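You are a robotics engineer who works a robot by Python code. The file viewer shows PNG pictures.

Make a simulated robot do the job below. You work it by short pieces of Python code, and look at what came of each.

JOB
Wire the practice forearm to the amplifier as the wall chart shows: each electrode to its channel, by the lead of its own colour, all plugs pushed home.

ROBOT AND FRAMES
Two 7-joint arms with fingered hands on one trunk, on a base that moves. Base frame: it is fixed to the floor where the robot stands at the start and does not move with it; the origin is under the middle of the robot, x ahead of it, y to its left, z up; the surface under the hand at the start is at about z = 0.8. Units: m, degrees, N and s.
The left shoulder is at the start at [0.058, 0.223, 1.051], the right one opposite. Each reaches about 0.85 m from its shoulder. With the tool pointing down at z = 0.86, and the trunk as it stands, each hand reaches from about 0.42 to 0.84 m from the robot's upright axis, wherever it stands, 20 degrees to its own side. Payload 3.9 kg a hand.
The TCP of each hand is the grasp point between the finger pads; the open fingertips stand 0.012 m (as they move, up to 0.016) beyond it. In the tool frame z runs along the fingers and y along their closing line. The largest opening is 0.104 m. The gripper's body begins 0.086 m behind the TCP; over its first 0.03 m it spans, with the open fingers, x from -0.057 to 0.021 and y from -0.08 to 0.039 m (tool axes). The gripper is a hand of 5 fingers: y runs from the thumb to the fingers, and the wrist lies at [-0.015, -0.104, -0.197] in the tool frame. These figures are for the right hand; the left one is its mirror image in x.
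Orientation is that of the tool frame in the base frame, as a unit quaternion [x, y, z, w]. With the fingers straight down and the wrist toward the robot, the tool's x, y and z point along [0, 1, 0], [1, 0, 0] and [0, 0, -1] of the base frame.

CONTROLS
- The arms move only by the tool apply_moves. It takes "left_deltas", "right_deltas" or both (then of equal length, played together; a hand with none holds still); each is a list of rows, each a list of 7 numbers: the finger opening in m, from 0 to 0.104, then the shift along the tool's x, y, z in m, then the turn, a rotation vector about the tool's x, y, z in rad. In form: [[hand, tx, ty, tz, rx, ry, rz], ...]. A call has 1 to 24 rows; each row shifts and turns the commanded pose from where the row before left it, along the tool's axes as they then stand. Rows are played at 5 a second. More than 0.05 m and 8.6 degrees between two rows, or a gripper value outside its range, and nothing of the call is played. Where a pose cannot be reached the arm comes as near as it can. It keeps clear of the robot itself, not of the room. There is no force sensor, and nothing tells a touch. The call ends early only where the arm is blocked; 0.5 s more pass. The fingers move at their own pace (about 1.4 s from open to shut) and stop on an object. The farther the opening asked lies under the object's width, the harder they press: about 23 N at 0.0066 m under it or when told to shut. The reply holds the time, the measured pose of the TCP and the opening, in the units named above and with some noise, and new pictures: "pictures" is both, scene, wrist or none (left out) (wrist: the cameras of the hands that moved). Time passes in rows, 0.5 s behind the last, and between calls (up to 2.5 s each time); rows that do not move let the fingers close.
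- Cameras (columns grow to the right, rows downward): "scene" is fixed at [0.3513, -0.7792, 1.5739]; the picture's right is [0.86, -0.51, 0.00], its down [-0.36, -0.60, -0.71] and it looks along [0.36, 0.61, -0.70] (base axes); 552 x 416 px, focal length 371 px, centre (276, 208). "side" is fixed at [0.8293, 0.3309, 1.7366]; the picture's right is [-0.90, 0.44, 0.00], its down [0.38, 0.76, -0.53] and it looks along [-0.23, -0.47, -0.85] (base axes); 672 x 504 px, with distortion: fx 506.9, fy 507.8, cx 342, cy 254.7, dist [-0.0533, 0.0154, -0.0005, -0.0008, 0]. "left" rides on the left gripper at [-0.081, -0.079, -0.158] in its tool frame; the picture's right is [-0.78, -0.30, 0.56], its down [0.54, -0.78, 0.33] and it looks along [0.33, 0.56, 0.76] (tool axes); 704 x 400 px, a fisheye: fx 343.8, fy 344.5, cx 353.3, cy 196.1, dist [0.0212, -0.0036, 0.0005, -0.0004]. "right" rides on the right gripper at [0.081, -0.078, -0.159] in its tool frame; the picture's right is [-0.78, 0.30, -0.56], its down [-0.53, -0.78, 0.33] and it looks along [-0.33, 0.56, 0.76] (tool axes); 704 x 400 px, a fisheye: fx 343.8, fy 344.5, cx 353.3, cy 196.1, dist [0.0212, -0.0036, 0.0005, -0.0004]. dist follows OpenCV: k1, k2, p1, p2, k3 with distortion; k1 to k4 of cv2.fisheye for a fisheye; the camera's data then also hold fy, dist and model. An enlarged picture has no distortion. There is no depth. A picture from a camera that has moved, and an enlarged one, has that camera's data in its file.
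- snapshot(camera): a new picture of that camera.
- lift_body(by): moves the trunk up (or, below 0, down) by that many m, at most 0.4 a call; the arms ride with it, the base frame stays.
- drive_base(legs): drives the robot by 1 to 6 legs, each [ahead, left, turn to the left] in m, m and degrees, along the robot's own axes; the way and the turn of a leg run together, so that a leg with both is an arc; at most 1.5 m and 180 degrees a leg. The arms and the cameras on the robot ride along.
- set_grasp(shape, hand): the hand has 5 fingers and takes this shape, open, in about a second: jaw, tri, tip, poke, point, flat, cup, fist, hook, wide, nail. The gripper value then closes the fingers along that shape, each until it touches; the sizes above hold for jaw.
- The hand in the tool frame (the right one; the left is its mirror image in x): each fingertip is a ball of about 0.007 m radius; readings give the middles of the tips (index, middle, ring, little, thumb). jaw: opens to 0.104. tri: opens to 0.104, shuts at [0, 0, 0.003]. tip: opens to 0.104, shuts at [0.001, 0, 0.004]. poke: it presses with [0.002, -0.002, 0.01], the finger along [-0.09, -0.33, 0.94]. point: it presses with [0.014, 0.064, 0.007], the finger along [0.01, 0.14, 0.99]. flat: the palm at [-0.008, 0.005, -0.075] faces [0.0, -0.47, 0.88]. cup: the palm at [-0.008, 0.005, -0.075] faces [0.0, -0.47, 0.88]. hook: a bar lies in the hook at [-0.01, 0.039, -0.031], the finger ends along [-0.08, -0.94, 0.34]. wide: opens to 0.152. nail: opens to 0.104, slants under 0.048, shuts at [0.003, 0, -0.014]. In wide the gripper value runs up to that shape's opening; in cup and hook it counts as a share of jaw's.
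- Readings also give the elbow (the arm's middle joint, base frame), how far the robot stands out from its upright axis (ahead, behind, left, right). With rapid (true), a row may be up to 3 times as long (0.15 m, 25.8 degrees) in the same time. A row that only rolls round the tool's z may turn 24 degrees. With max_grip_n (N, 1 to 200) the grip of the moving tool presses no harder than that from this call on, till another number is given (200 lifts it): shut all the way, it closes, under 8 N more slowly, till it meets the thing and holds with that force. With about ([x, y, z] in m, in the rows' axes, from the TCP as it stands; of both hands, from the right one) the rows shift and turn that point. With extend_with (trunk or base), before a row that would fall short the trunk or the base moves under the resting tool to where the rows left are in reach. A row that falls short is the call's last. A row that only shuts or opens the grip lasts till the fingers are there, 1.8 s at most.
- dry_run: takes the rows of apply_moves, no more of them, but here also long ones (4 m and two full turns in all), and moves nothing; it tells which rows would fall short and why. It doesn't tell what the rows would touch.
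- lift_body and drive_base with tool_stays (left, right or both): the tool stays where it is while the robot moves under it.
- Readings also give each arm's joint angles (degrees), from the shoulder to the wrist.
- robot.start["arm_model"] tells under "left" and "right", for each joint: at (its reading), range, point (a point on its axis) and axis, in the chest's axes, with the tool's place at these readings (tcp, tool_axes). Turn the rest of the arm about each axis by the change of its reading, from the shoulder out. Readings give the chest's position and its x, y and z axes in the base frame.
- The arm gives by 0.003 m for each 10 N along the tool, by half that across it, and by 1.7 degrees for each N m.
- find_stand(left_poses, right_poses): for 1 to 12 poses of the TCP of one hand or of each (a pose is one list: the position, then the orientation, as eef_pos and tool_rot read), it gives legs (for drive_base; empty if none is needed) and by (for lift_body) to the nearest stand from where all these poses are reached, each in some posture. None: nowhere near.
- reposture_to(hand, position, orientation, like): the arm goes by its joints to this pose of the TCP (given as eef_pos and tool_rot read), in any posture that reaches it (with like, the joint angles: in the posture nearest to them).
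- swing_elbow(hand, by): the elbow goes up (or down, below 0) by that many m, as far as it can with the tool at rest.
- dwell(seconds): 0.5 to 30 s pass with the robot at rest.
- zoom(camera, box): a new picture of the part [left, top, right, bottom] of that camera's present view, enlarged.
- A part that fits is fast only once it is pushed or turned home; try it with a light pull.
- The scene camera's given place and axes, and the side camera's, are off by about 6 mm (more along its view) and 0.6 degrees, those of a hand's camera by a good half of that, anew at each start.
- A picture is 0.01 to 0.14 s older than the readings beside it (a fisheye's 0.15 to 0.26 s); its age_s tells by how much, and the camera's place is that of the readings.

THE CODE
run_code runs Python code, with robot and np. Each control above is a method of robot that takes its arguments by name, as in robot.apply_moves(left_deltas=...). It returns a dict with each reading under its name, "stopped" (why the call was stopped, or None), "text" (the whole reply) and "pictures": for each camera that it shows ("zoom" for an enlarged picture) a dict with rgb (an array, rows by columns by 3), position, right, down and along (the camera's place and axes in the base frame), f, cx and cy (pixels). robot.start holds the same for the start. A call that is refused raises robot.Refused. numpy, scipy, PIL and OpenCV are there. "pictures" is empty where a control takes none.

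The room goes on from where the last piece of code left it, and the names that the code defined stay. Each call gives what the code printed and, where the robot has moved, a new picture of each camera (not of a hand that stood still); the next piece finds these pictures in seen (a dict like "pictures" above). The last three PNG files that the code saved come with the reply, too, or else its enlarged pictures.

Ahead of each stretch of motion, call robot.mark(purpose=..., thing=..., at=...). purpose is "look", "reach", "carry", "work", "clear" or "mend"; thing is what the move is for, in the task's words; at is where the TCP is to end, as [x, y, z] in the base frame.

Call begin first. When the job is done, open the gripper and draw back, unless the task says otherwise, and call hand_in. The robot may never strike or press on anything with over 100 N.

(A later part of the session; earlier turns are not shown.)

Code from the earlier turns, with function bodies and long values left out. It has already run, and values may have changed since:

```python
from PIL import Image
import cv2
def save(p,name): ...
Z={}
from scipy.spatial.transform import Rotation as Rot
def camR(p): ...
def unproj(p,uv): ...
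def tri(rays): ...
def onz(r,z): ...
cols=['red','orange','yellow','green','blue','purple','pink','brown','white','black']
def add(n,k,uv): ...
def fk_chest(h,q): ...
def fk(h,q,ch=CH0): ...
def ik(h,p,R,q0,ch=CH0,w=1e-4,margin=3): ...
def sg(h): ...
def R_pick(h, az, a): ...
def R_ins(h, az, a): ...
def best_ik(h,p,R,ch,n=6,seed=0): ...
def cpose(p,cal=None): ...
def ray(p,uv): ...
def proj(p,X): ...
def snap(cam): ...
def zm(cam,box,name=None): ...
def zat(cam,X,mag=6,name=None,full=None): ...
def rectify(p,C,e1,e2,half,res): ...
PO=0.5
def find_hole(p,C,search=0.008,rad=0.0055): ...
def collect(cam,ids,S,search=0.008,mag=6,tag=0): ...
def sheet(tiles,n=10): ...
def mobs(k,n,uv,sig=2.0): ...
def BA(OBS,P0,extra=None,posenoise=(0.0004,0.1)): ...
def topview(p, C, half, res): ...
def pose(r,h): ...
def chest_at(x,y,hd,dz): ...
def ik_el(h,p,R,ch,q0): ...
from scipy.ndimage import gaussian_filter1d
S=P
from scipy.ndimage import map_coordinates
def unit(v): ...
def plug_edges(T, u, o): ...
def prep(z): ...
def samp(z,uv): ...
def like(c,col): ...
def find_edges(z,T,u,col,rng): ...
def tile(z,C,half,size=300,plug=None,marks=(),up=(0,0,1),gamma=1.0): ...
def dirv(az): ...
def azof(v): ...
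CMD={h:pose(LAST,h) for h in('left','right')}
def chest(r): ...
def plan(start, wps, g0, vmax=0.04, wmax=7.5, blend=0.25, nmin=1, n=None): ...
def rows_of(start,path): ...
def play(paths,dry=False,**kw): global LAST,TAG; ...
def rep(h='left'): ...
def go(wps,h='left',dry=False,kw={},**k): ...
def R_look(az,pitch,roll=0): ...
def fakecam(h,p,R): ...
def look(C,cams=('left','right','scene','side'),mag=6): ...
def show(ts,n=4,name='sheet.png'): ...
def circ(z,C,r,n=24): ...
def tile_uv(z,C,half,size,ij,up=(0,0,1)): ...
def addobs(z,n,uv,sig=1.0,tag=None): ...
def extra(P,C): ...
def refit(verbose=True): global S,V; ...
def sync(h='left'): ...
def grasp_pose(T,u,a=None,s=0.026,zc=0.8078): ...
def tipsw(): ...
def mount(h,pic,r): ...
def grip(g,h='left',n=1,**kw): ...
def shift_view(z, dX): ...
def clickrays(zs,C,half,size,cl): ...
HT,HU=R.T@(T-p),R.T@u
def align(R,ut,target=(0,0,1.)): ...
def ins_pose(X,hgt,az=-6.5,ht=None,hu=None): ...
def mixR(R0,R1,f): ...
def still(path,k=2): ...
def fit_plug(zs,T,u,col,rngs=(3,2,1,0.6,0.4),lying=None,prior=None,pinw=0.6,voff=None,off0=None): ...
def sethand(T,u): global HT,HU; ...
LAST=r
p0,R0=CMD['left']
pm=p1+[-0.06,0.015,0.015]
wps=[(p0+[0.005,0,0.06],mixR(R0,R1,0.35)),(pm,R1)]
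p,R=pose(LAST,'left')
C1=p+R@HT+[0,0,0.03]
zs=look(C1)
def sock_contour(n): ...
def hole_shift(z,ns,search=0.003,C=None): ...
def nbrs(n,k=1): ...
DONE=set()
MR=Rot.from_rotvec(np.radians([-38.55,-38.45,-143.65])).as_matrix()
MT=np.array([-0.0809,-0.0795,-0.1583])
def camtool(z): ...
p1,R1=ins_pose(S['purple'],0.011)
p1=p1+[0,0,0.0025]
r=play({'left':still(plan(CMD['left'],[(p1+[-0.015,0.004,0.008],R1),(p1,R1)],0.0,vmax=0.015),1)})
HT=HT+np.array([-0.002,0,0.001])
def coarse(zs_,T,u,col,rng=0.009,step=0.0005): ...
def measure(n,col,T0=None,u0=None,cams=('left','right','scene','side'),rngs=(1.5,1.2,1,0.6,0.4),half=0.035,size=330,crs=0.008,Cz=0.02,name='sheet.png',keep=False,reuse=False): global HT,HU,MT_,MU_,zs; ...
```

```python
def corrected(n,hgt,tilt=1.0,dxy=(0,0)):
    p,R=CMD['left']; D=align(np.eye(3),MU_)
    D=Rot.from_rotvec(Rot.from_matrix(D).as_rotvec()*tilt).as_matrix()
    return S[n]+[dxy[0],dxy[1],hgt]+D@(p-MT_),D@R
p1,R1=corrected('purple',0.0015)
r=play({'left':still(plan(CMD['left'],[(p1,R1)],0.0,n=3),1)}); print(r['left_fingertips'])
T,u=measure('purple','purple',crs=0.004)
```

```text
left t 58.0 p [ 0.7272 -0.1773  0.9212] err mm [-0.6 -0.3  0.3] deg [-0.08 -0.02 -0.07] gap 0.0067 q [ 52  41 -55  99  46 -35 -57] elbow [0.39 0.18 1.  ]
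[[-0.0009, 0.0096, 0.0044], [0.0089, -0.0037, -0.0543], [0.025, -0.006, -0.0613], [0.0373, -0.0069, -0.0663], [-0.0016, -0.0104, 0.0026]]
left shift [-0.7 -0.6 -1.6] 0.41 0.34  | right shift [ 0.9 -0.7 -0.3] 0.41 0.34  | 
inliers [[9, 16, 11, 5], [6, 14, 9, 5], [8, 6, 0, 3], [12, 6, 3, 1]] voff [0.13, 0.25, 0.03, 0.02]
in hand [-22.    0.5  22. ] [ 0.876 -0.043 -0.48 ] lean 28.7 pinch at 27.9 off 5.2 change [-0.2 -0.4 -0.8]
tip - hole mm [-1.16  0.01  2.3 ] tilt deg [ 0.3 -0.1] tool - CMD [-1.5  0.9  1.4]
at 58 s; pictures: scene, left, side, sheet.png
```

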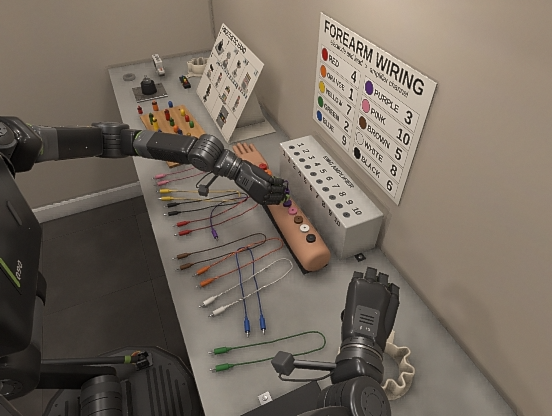

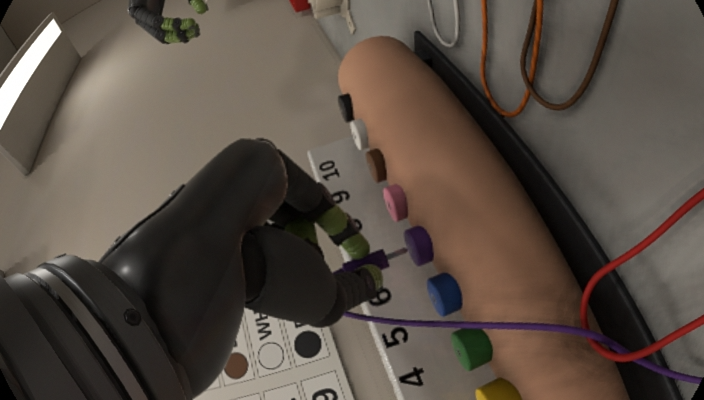

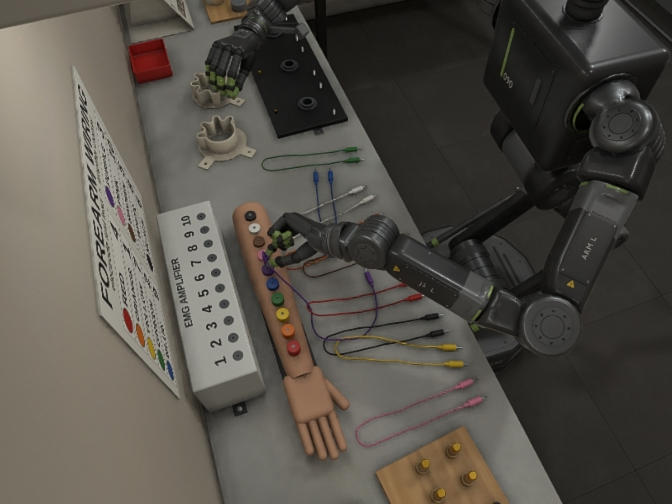

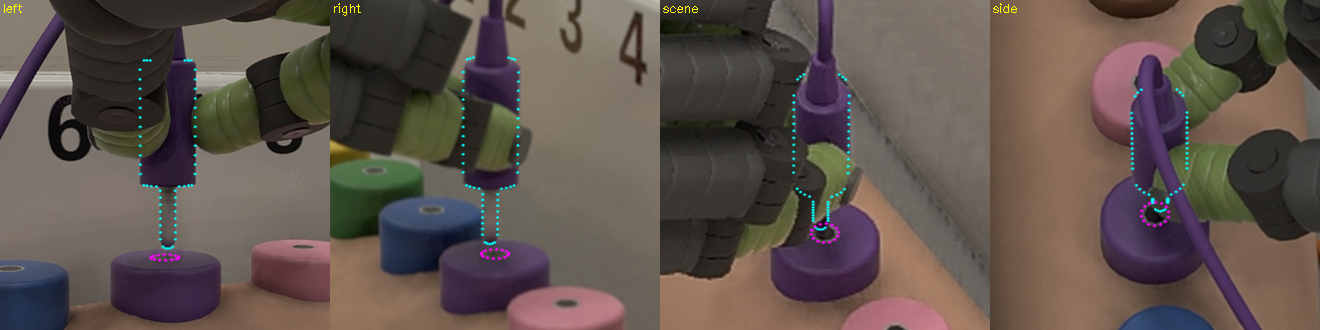

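```python
robot.mark(purpose='work',thing='push the purple plug home in the purple electrode',at=(S['purple']+[0,0,0.014]).round(3).tolist())
p1,R1=corrected('purple',0.0015)
path=[(p1+[0,0,dz],R1,0.0) for dz in (0.0003,-0.001,-0.004,-0.0075,-0.0075)]
r=play({'left':path}); print(r['left_fingertips'])
T,u=measure('purple','purple',crs=0.004,Cz=0.015)
```

```text
left t 59.5 p [ 0.73   -0.1764  0.9142] err mm [1.2 0.6 1.6] deg [ 0.12  0.32 -0.01] gap 0.0 q [ 51  41 -55  98  46 -34 -58] elbow [0.39 0.18 0.99]
[[-0.002, 0.0062, 0.0046], [0.0086, -0.0029, -0.047], [0.0251, -0.0075, -0.0548], [0.0368, -0.0076, -0.0618], [0.0005, -0.0072, 0.0028]]
left shift [-0.2 -0.3  0. ] 0.39 0.36 NO | right shift [ 1.  -0.8 -0.3] 0.41 0.36  | 
inliers [[1, 1, 0, 0], [0, 3, 2, 0], [0, 9, 0, 5], [1, 8, 0, 0]] voff [0.01, 0.03, 0.01, 0.0]
in hand [-20.   -3.8  22.6] [ 0.889 -0.033 -0.456] lean 27.2 pinch at 26.1 off 8.8 change [ 2.  -4.3  0.7]
tip - hole mm [ 1.92  3.53 -5.2 ] tilt deg [ 1.8 -0.8] tool - CMD [-1.4  0.4  0.7]
at 60 s; pictures: scene, left, side, sheet.png
```

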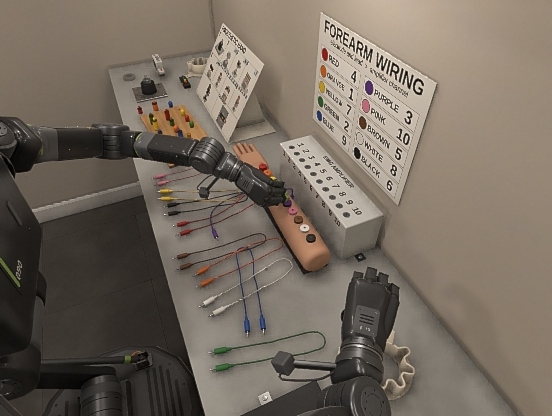

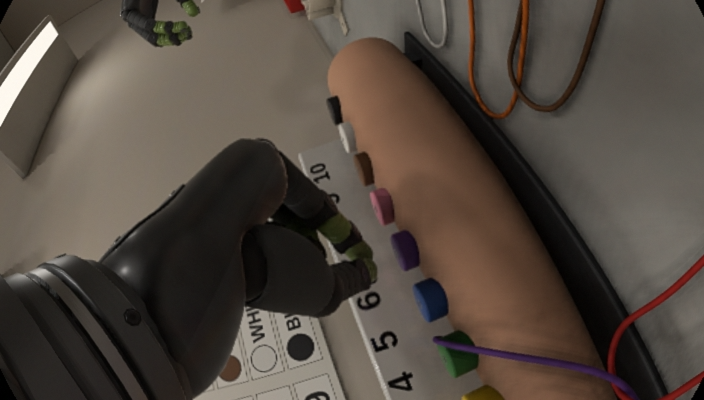

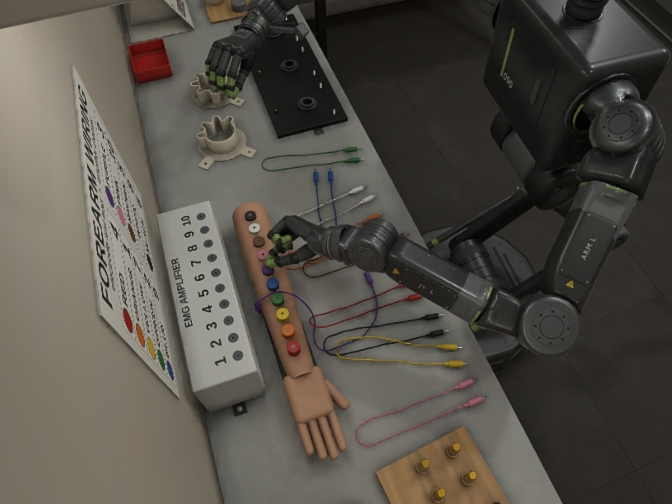

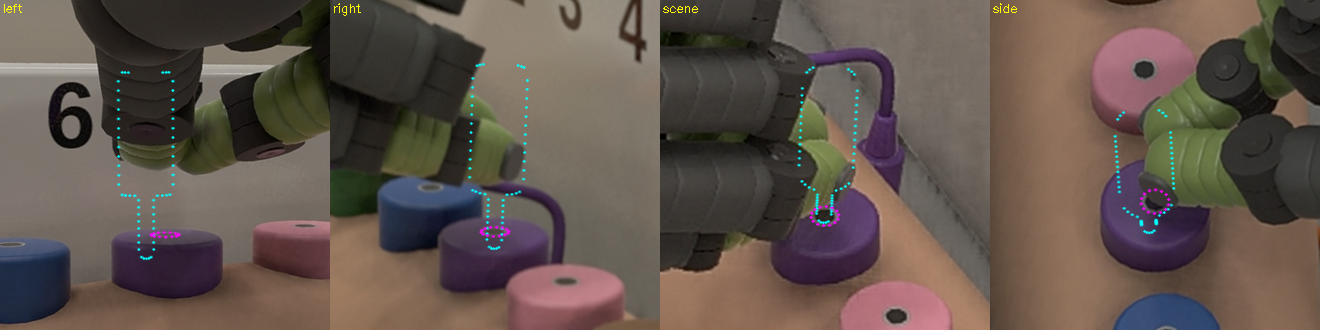

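```python
Cc=np.array([0.755,-0.095,0.87]); zs={c:zat(c,Cc,4 if c!='left' else 1.8) for c in('left','right','scene','side')}
show([tile(z,Cc,0.09,450,gamma=0.7) for z in zs.values()],2)
z=zm('side',[290,255,490,400]); Image.fromarray(z['rgb']).save('a.png')
```

```text
at 60 s; pictures: sheet.png, a.png
```

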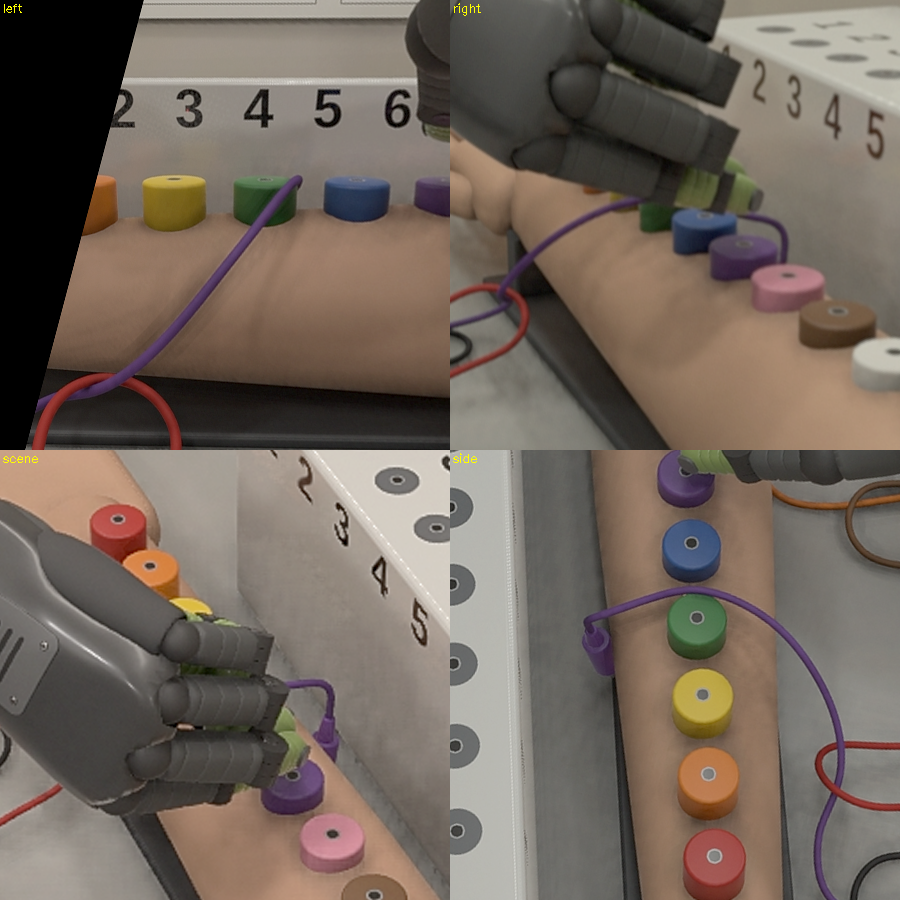

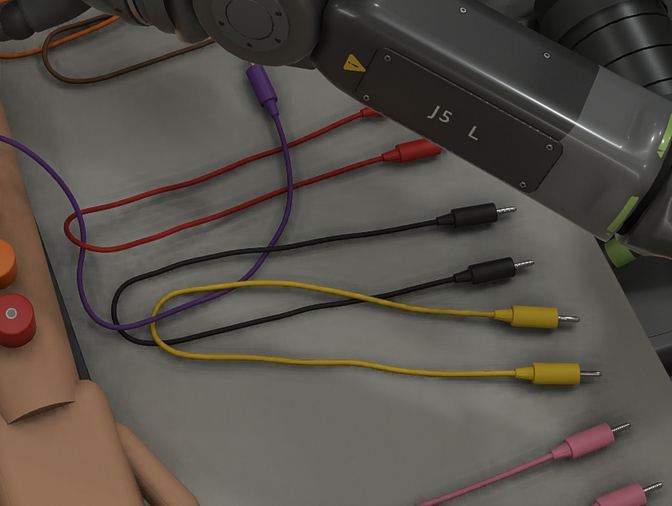

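```python
def tr(cl,C=None,half=None,size=None): return tri([ray(zs[c],tile_uv(zs[c],C,half,size,ij)) for c,ij in cl.items()])
Xr,e=tr({'scene':(329,265),'side':(141,178)},Cc,0.09,450); print('relief top',Xr,e)
C2=Xr+[-0.012,0,0.0]
zs={c:zat(c,C2,6 if c!='left' else 3) for c in('left','right','scene','side')}
T,u,q=fit_plug([zs['scene'],zs['side']],Xr-[0,0,0.05],[0,0,1],'purple',rngs=(3,2,1,0.6)); print(T,u,q)
show([tile(z,C2,0.05,450,gamma=0.6,plug=(T,u)) for z in zs.values()],2)
z=Z['sB']; print('amp front edge',onz(ray(z,(292,493)),S[1][2]),onz(ray(z,(160,0)),S[1][2]))
```

```text
relief top [ 0.7842 -0.1272  0.8595] [np.float64(0.00019908329013247966), np.float64(0.00019908329013220368)]
[ 0.7823 -0.1292  0.8076] [0.0013 0.039  0.9992] [[1, 2, 3, 4], [3, 0, 4, 0]]
amp front edge [0.8305 0.0198 0.9282] [ 0.8064 -0.1711  0.9282]
at 60 s; pictures: sheet.png
```

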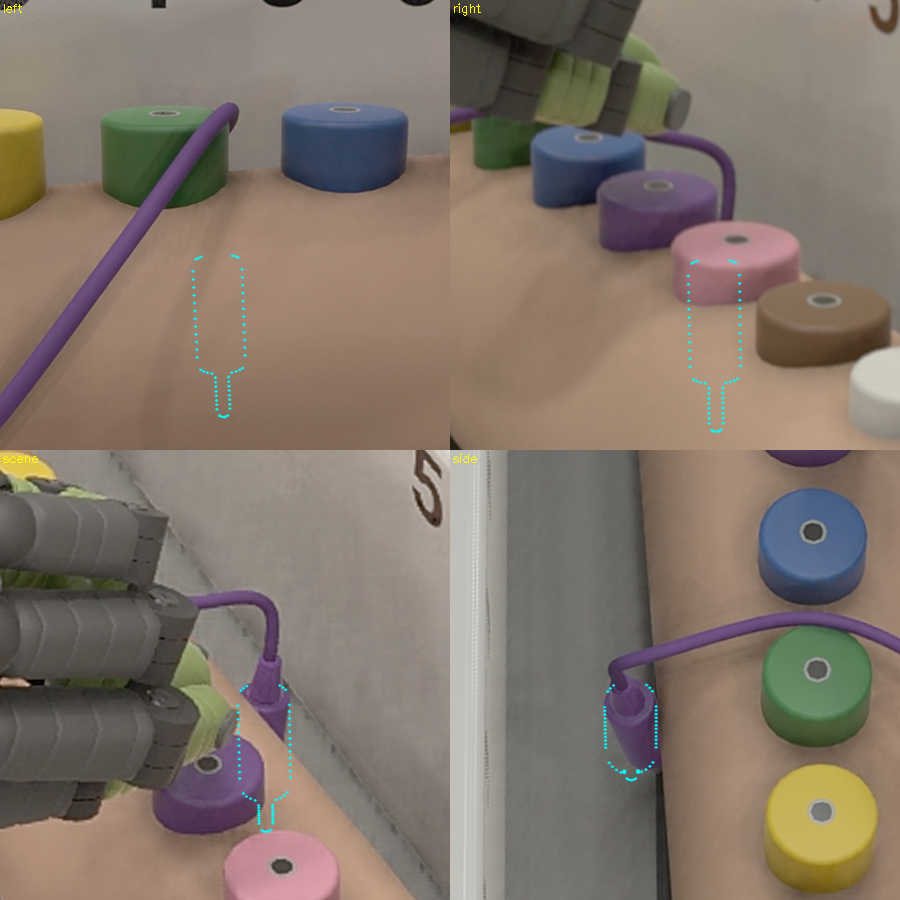

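```python
Xa,e=tr({'scene':(271,160),'side':(166,220),'right':(276,165)},C2,0.05,450); print('apex',Xa,e)
Xr,e=tr({'scene':(270,210),'side':(173,233)},C2,0.05,450); print('relief top',Xr,e)
c=Xr+unit(Xa-Xr)*0.011; print(c)
Rg=R_ins('left',-6.5,52); pg=c-Rg@np.array([-0.0005,-0.0005,0.004])
robot.mark(purpose='mend',thing='purple lead, first plug: lift it from behind the forearm by its cable',at=pg.round(3).tolist())
p0,R0=CMD['left']
wps=[(p0+[0.008,0.015,0.02],mixR(R0,Rg,0.4),0.018),(pg+[-0.006,0,0.04],Rg,0.02),(pg,Rg,0.02)]
r=play({'left':still(plan(CMD['left'],wps,0.012,vmax=0.015),1)}); tw=tipsw(); print(tw)
zs=look(c); show([tile(z,c,0.035,330,marks=[tw,c],gamma=0.7) for z in zs.values()],4)
```

```text
apex [ 0.7863 -0.1248  0.8702] [np.float64(0.0001248488912832435), np.float64(0.00082795503903187), np.float64(0.0009466131414941658)]
relief top [ 0.784  -0.1274  0.8581] [np.float64(0.00023608498399790726), np.float64(0.00023608498399774351)]
[ 0.786  -0.1252  0.8687]
left t 62.5 p [ 0.7839 -0.1256  0.8733] err mm [ 0.  -0.2  1.1] deg [ 0.2  -0.26 -0.1 ] gap 0.0206 q [ 62  36 -55  69  85 -48 -84] elbow [0.43 0.15 1.03]
[[ 0.7841 -0.1418  0.8696]
 [ 0.7879 -0.1082  0.8711]]
at 62 s; pictures: scene, left, side, sheet.png
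```

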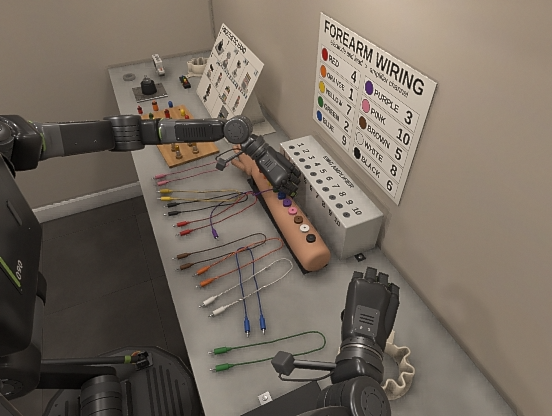

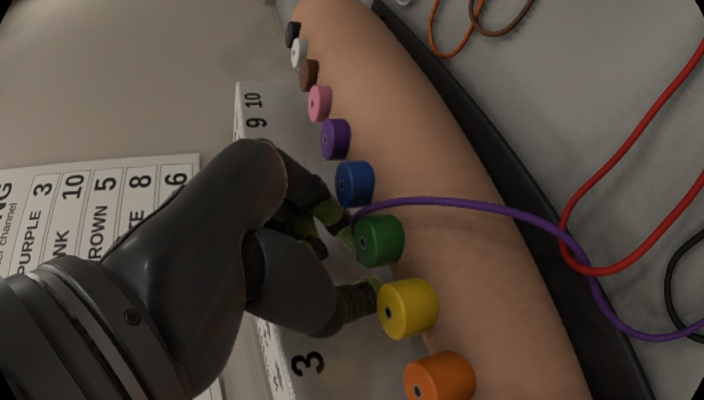

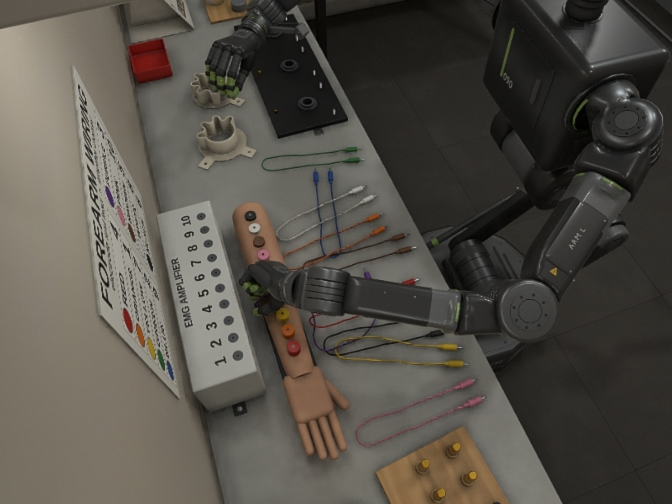

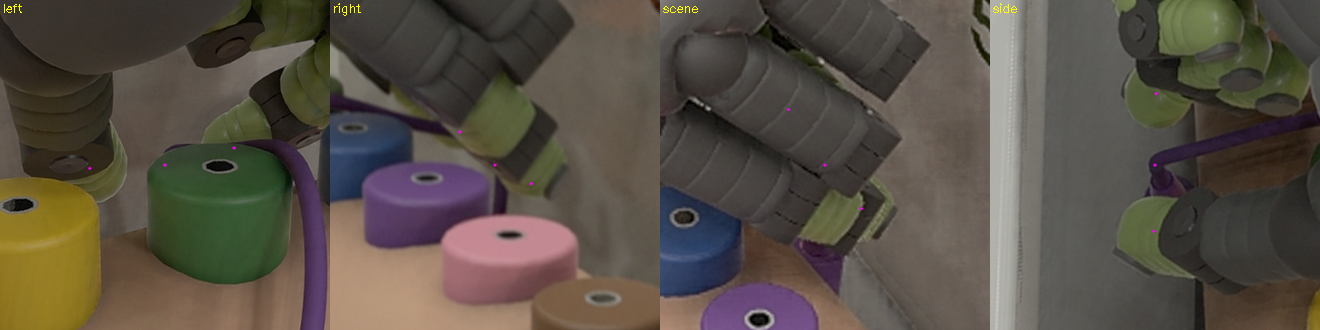

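```python
p0,R0=CMD['left']; p0=p0+[0,0,-0.002]
r=play({'left':[(p0,R0,0.012),(p0,R0,0.0),(p0,R0,0.0)]},max_grip_n=8); print(r['left_fingertips'])
path=plan(CMD['left'],[(p0+[0.004,0,0.03],R0),(p0+[0.0,0,0.095],R0)],0.0,vmax=0.012)
r=play({'left':still(path,2)}); tw=tipsw(); print(tw,r['left_fingertips'])
c=tw.mean(0)+[0,0,-0.025]; zs=look(c,mag=5); show([tile(z,c,0.055,400,marks=[tw],gamma=0.7) for z in zs.values()],2)
```

```text
left t 64.2 p [ 0.7849 -0.124   0.8717] err mm [1.  1.4 1.5] deg [ 0.2  -0.26 -0.1 ] gap 0.0 q [ 61  36 -55  69  85 -48 -84] elbow [0.43 0.15 1.03]
[[-0.0004, 0.0072, 0.0053], [0.009, -0.0033, -0.0481], [0.0245, -0.0071, -0.0569], [0.036, -0.0073, -0.0629], [-0.0001, -0.0069, 0.0037]]
left t 67.4 p [ 0.7838 -0.1268  0.9672] err mm [-0.1 -1.4  2. ] deg [ 0.2  -0.26 -0.1 ] gap 0.0 q [ 70  38 -55  74  85 -56 -76] elbow [0.44 0.16 1.07]
[[ 0.7856 -0.1318  0.9633]
 [ 0.7869 -0.118   0.9643]] [[-0.0005, 0.0048, 0.0045], [0.0089, -0.0027, -0.0578], [0.0254, -0.0041, -0.0661], [0.0366, -0.0062, -0.0705], [-0.0002, -0.0091, 0.0036]]
at 67 s; pictures: scene, left, side, sheet.png
```

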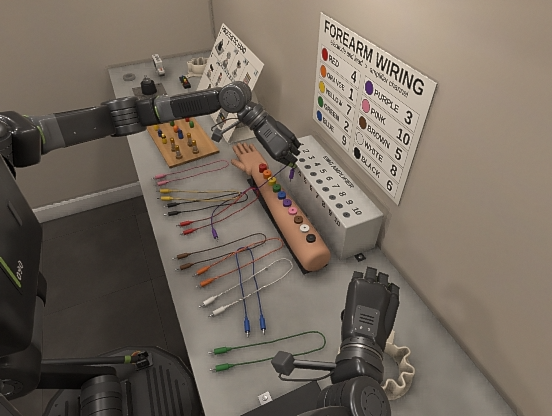

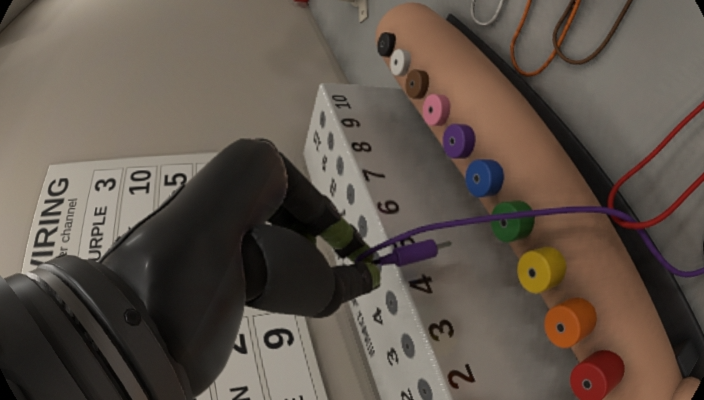

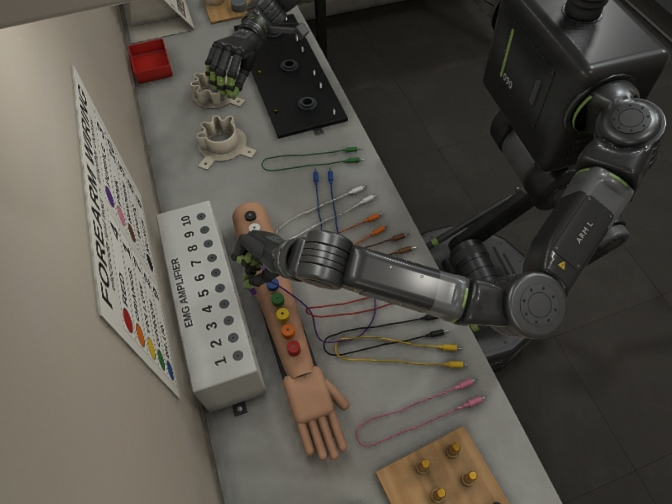

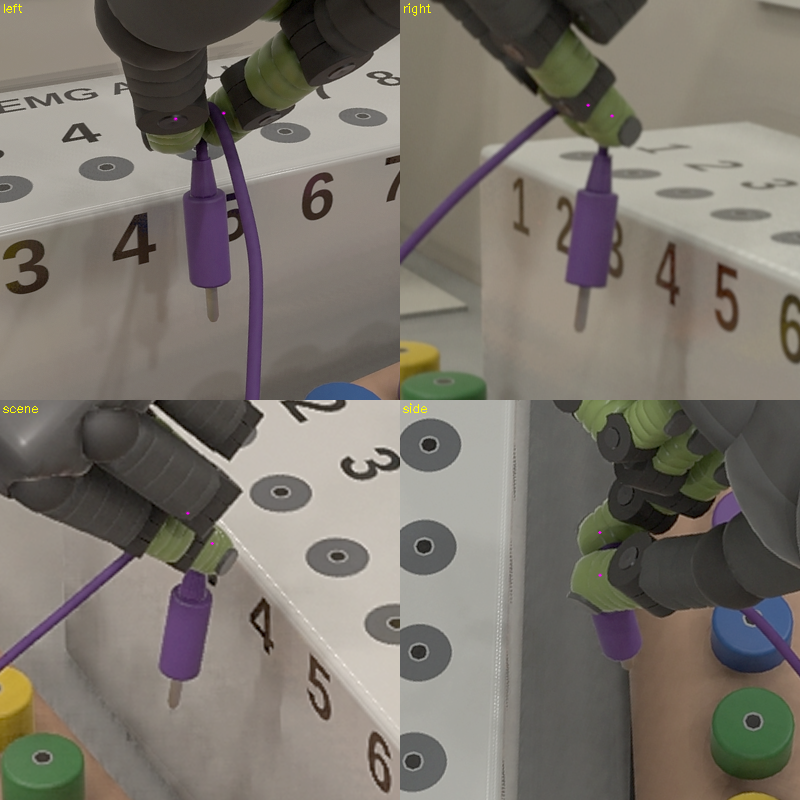

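```python
Tt,e=tr({'left':(213,321),'right':(180,331),'scene':(172,309)},c,0.055,400); Tr,e2=tr({'left':(202,155),'right':(203,152)},c,0.055,400); print(Tt,e,unit(Tr-Tt))
zz=[zs['left'],zs['right'],zs['scene']]
T,u,q=fit_plug(zz,Tt,unit(Tr-Tt),'purple',rngs=(1.5,1,0.6,0.4),voff=(1,0.7,0.2)); print(T,u,q)
MT_,MU_=T,u; p,R=camtool(zs['left']); HT,HU=R.T@(T-p),R.T@u
p1,R1=corrected('purple',0.006)
p0,R0=CMD['left']
r=play({'left':still(plan(CMD['left'],[((p0+p1)/2+[0,0,0.008],mixR(R0,R1,0.5)),(p1,R1)],0.0,vmax=0.012),3)})
T,u=measure('purple','purple',keep=True,Cz=0.03,half=0.045)
p,R=camtool(zs['left']); HT,HU=R.T@(T-p),R.T@u
```

```text
[ 0.7785 -0.1246  0.9023] [np.float64(0.00026744929024299105), np.float64(0.0012475860125623608), np.float64(0.0011340627755571779)] [ 0.162  -0.0263  0.9864]
[ 0.7786 -0.1238  0.9024] [ 0.1523 -0.0094  0.9883] [[24, 16, 8, 5], [10, 16, 8, 5], [12, 3, 5, 3]]
left t 69.7 p [ 0.7328 -0.1781  0.9587] err mm [ 1.1 -0.9 -0.3] deg [0.23 0.17 0.01] gap 0.0 q [ 65  40 -58  94  66 -47 -58] elbow [0.42 0.17 1.05]
left shift [-1.3 -0.4 -1.5] 0.88 0.45  | right shift [ 1.  -0.7 -0.3] 0.47 0.39  | 
inliers [[24, 15, 4, 3], [24, 14, 9, 5], [22, 15, 5, 4], [17, 13, 7, 5]] voff [0.08, 0.1, 0.01, 0.01]
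in hand [-46.4  -5.3  45.3] [ 0.759  0.073 -0.647] lean 40.4 pinch at 62.3 off 1.5 change [-3.2 -3.6 -1.6]
tip - hole mm [-3.69  5.5   5.05] tilt deg [ 2.4 -5.1] tool - CMD [-1.1  0.6  1. ]
at 70 s; pictures: scene, left, side, sheet.png
```

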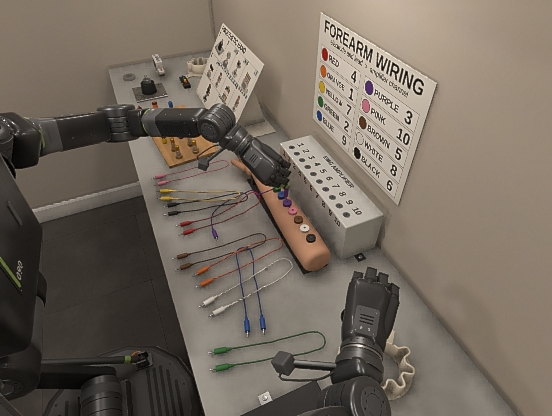

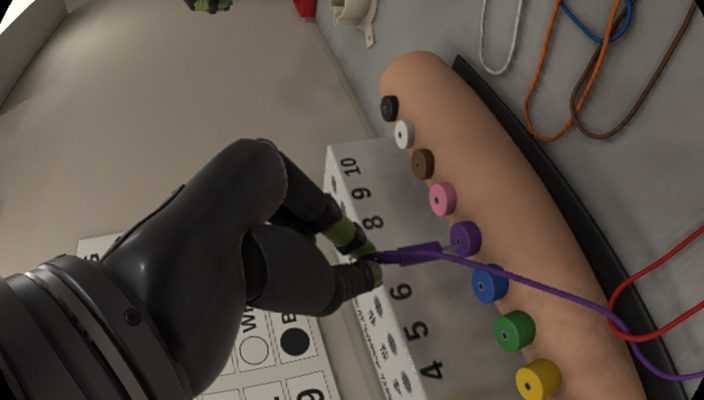

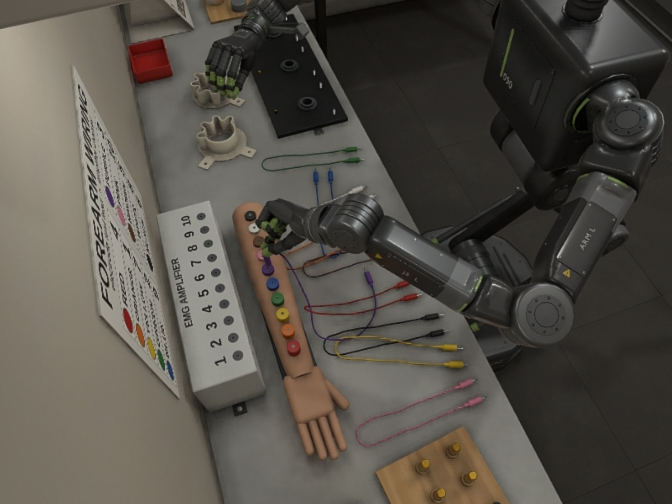

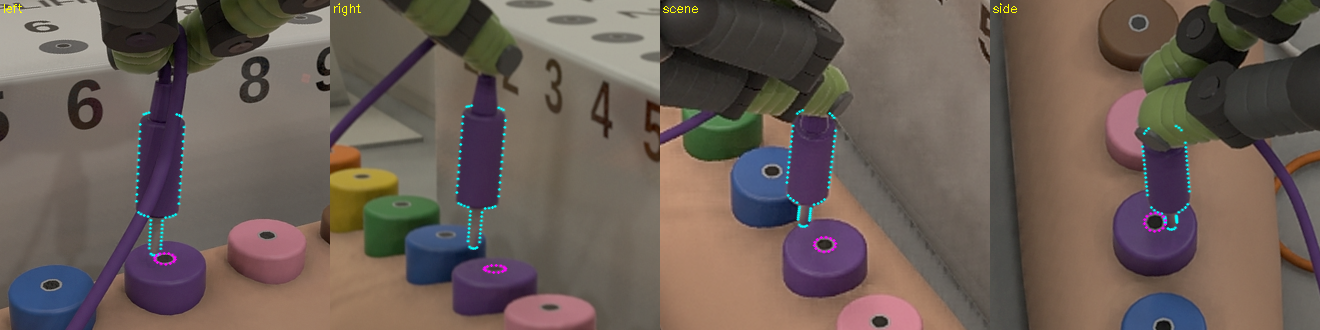

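```python
p1,R1=corrected('purple',0.002)
r=play({'left':still(plan(CMD['left'],[(p1,R1)],0.0,n=4),3)})
T,u=measure('purple','purple',keep=True,Cz=0.02,half=0.035)
p,R=camtool(zs['left']); HT,HU=R.T@(T-p),R.T@u
```

```text
left t 71.2 p [ 0.7323 -0.1759  0.9574] err mm [-0.4  1.1  1.2] deg [ 0.25  0.03 -0.04] gap 0.0 q [ 61  42 -57  95  67 -40 -59] elbow [0.41 0.18 1.04]
left shift [ 0.3 -0.4  0.8] 0.85 0.48  | right shift [ 1.  -0.8 -0.4] 0.47 0.40  | 
inliers [[23, 16, 7, 3], [24, 11, 8, 5], [19, 16, 6, 4], [14, 16, 7, 4]] voff [0.19, 0.1, 0.05, 0.01]
in hand [-46.5  -6.1  44.9] [ 0.76   0.083 -0.645] lean 40.3 pinch at 62.2 off 1.4 change [-0.1 -0.8 -0.4]
tip - hole mm [-0.46  0.84  2.22] tilt deg [-0.1 -0.7] tool - CMD [-1.5  0.6  1. ]
at 71 s; pictures: scene, left, side, sheet.png
```

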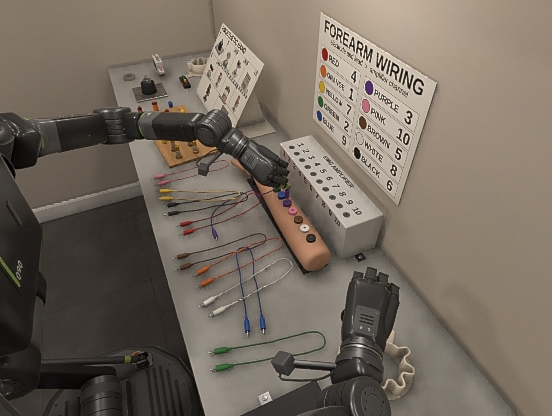

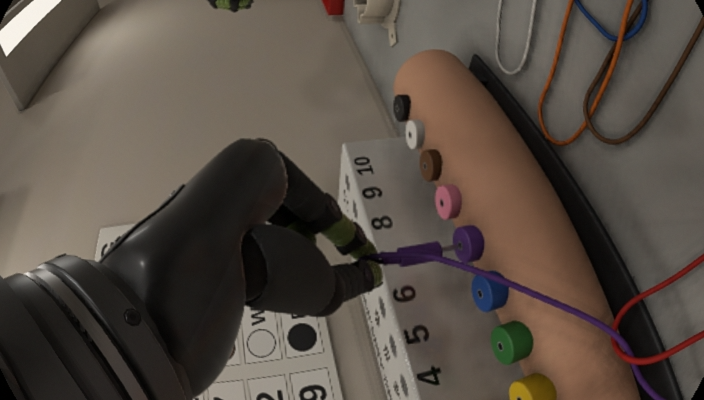

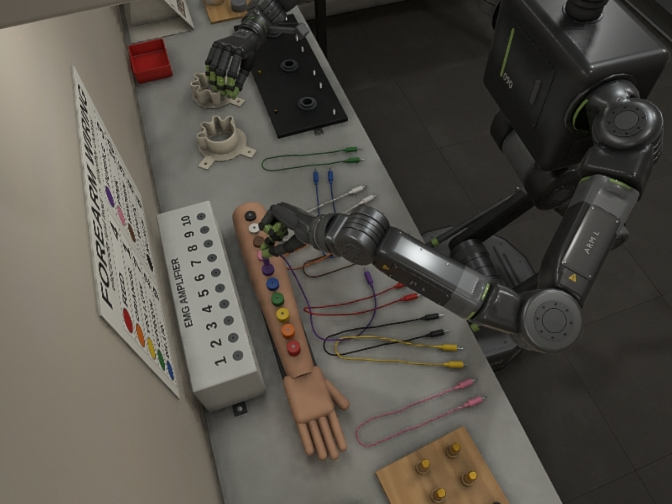

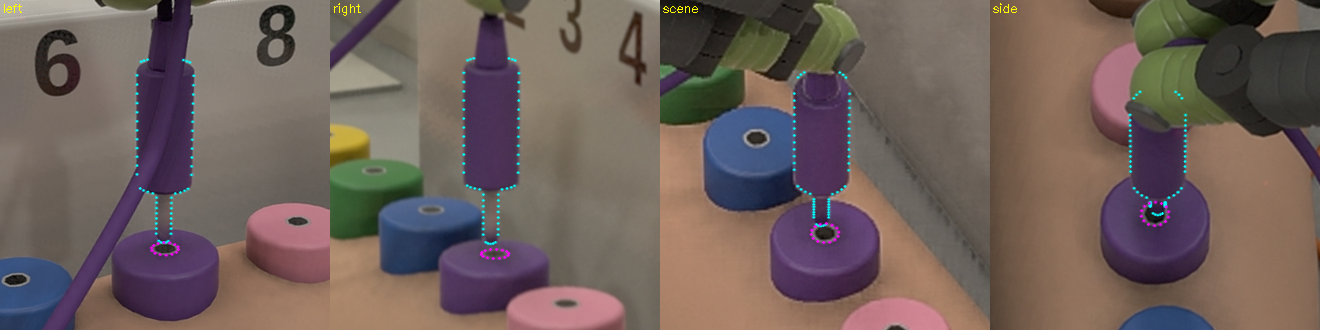

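```python
robot.mark(purpose='work',thing='push the purple plug home in the purple electrode',at=(S['purple']+[0,0,0.014]).round(3).tolist())
p1,R1=corrected('purple',0.0015)
path=[(p1+[0,0,dz],R1,0.0) for dz in (0.0003,0,-0.0015,-0.0035,-0.0055,-0.0055,-0.0055)]
r=play({'left':path})
T,u=measure('purple','purple',keep=True,Cz=0.015,half=0.03)
```

```text
left t 72.9 p [ 0.7339 -0.1764  0.9511] err mm [0.6 0.7 1.1] deg [ 0.39 -0.15 -0.01] gap 0.0 q [ 60  42 -57  94  67 -38 -59] elbow [0.41 0.18 1.03]
left shift [-0.8 -0.1 -1.3] 0.73 0.43  | right shift [ 1.  -0.8 -0.4] 0.40 0.35  | 
inliers [[23, 12, 7, 2], [22, 10, 9, 1], [23, 15, 2, 1], [14, 0, 4, 1]] voff [0.04, 0.07, 0.04, 0.02]
in hand [-46.4  -6.3  44.2] [ 0.757  0.084 -0.648] lean 40.5 pinch at 61.7 off 1.2 change [ 0.  -0.2 -0.8]
tip - hole mm [-0.02  0.01 -2.94] tilt deg [-0.4  0. ] tool - CMD [-1.3  0.4  1.5]
at 73 s; pictures: scene, left, side, sheet.png
```

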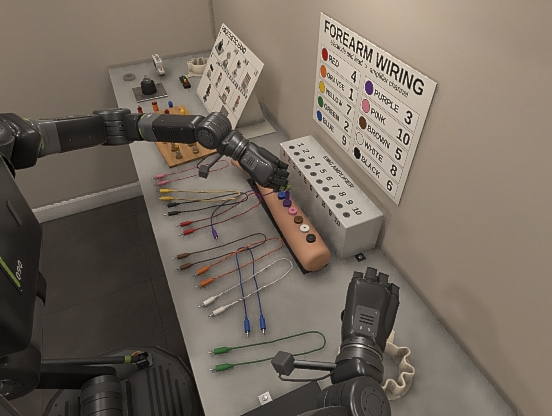

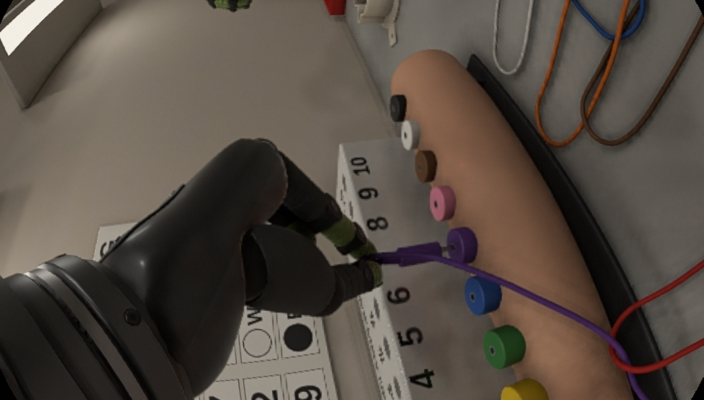

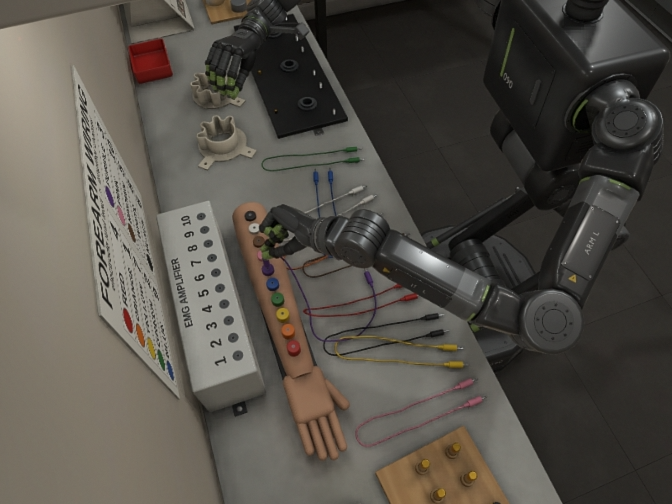

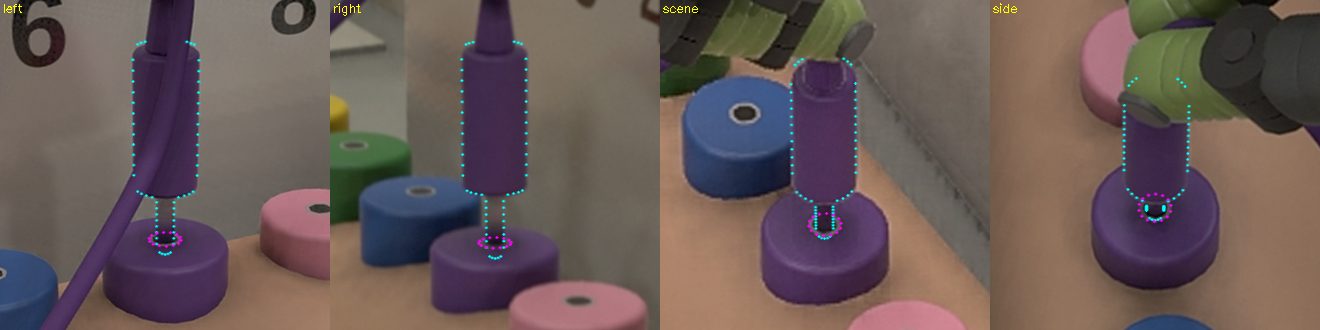

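```python
p1,R1=CMD['left']
path=[(p1+[0,0,dz],R1,0.0) for dz in (-0.0015,-0.003,-0.004,-0.004,-0.004)]
r=play({'left':path}); print(r['left_fingertips'])
T,u=measure('purple','purple',keep=True,Cz=0.025,half=0.04)
```

```text
left t 74.1 p [ 0.733  -0.1764  0.9488] err mm [-0.3  0.7  2.8] deg [ 0.32 -0.39  0.1 ] gap 0.0 q [ 60  42 -57  94  67 -38 -60] elbow [0.41 0.18 1.03]
[[-0.0041, 0.0054, 0.0043], [0.0089, -0.0027, -0.0578], [0.0254, -0.0041, -0.0661], [0.0366, -0.0062, -0.0705], [-0.0017, -0.0088, 0.0038]]
left shift [-0.6 -1.8  0.8] 0.74 0.42  | right shift [ 1.1 -0.8 -0.4] 0.39 0.34  | 
inliers [[24, 11, 6, 0], [23, 10, 9, 0], [24, 14, 0, 0], [13, 13, 2, 0]] voff [0.03, 0.05, 0.02, 0.01]
in hand [-46.2  -5.5  43.7] [ 0.768  0.076 -0.636] lean 39.6 pinch at 61.1 off 1.4 change [ 0.3  0.6 -1.2]
tip - hole mm [-0.03  0.02 -4.86] tilt deg [0.4 0.4] tool - CMD [-1.2  1.1  3. ]
at 74 s; pictures: scene, side, sheet.png
```

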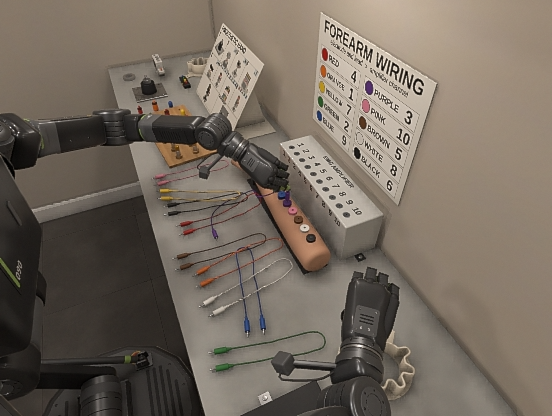

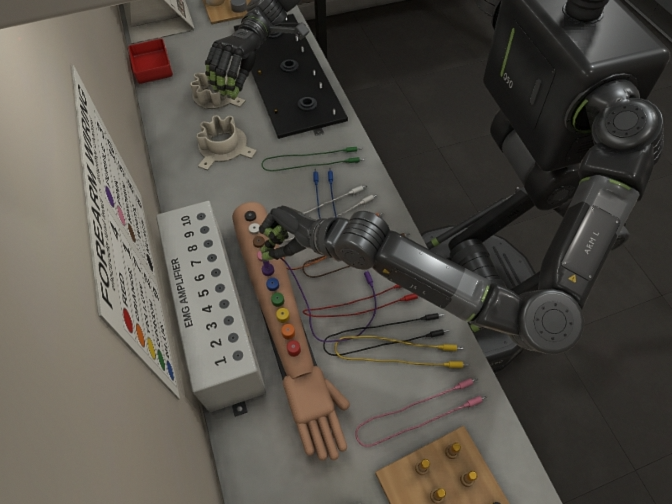

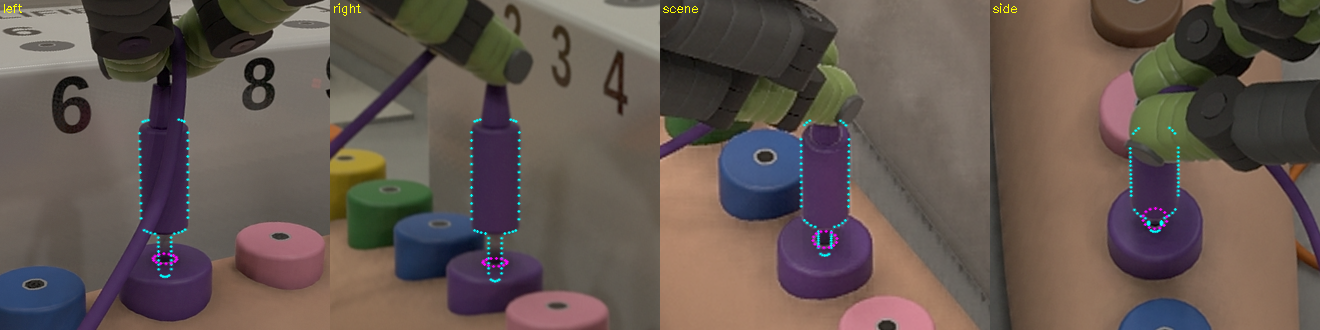

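```python
p1,R1=CMD['left']
path=[(p1+[0,0,dz],R1,0.0) for dz in (-0.0015,-0.003,-0.003,-0.003)]
r=play({'left':path}); print(r['left_fingertips'])
T,u=measure('purple','purple',keep=True,Cz=0.03,half=0.04)
```

```text
left t 75.0 p [ 0.7329 -0.1775  0.9462] err mm [-0.4 -0.4  3.2] deg [ 0.32 -0.39  0.1 ] gap 0.0 q [ 60  42 -57  94  67 -38 -60] elbow [0.41 0.18 1.03]
[[-0.0041, 0.0054, 0.0043], [0.0089, -0.0027, -0.0578], [0.0254, -0.0041, -0.0661], [0.0366, -0.0062, -0.0705], [-0.0017, -0.0088, 0.0038]]
left shift [-0.6 -1.  -0.1] 0.73 0.43  | right shift [ 1.  -0.7 -0.2] 0.40 0.34  | 
inliers [[24, 5, 8, 0], [23, 7, 9, 3], [23, 5, 0, 0], [8, 3, 1, 0]] voff [0.06, 0.09, 0.04, 0.01]
in hand [-46.3  -5.9  43.8] [ 0.77   0.085 -0.632] lean 39.4 pinch at 61.3 off 1.5 change [ 0.2  0.2 -1.1]
tip - hole mm [-0.13  0.06 -7.85] tilt deg [ 0.5 -0.1] tool - CMD [-1.4  0.8  3.2]
at 75 s; pictures: scene, side, sheet.png
```

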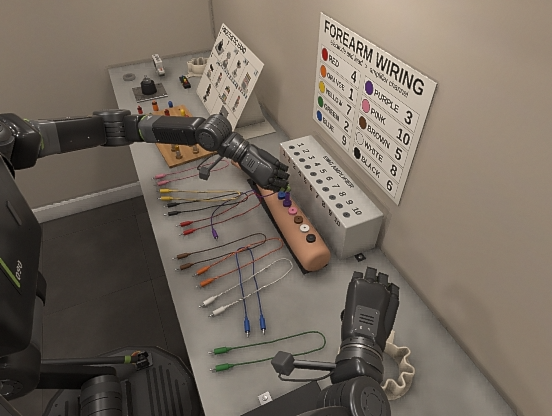

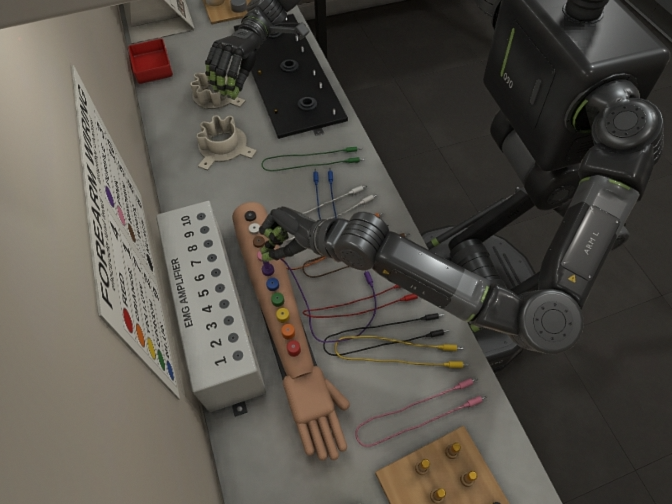

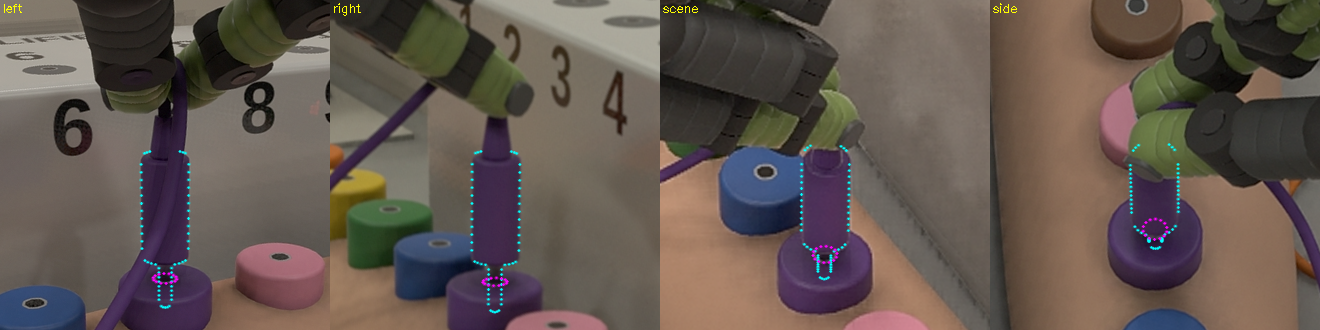

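```python
p1,R1=CMD['left']
path=[(p1+[0,0,dz],R1,0.0) for dz in (-0.002,-0.004,-0.006,-0.0075,-0.0075,-0.0075)]
r=play({'left':path}); print(r['left_fingertips'])
T,u=measure('purple','purple',keep=True,Cz=0.02,half=0.04)
```

```text
left t 76.3 p [ 0.7336 -0.1782  0.942 ] err mm [ 0.3 -1.1  6.5] deg [ 0.21 -0.54  0.06] gap 0.0 q [ 59  42 -57  94  67 -37 -60] elbow [0.41 0.18 1.03]
[[-0.0041, 0.0054, 0.0043], [0.0089, -0.0027, -0.0578], [0.0254, -0.0041, -0.0661], [0.0366, -0.0062, -0.0705], [-0.0017, -0.0088, 0.0038]]
left shift [-0.3 -0.6  0.2] 0.64 0.39  | right shift [ 0.8 -0.6 -0.4] 0.36 0.31  | 
inliers [[24, 4, 6, 0], [21, 4, 9, 0], [18, 2, 0, 5], [6, 0, 1, 1]] voff [0.04, 0.12, 0.04, 0.01]
in hand [-45.6  -6.7  41.7] [ 0.775  0.099 -0.623] lean 38.8 pinch at 59.5 off 1.1 change [ 0.9 -0.5 -3.2]
tip - hole mm [ -0.22   0.16 -10.2 ] tilt deg [ 0.7 -0.8] tool - CMD [-0.7  0.2  6.5]
at 76 s; pictures: scene, left, side, sheet.png
```

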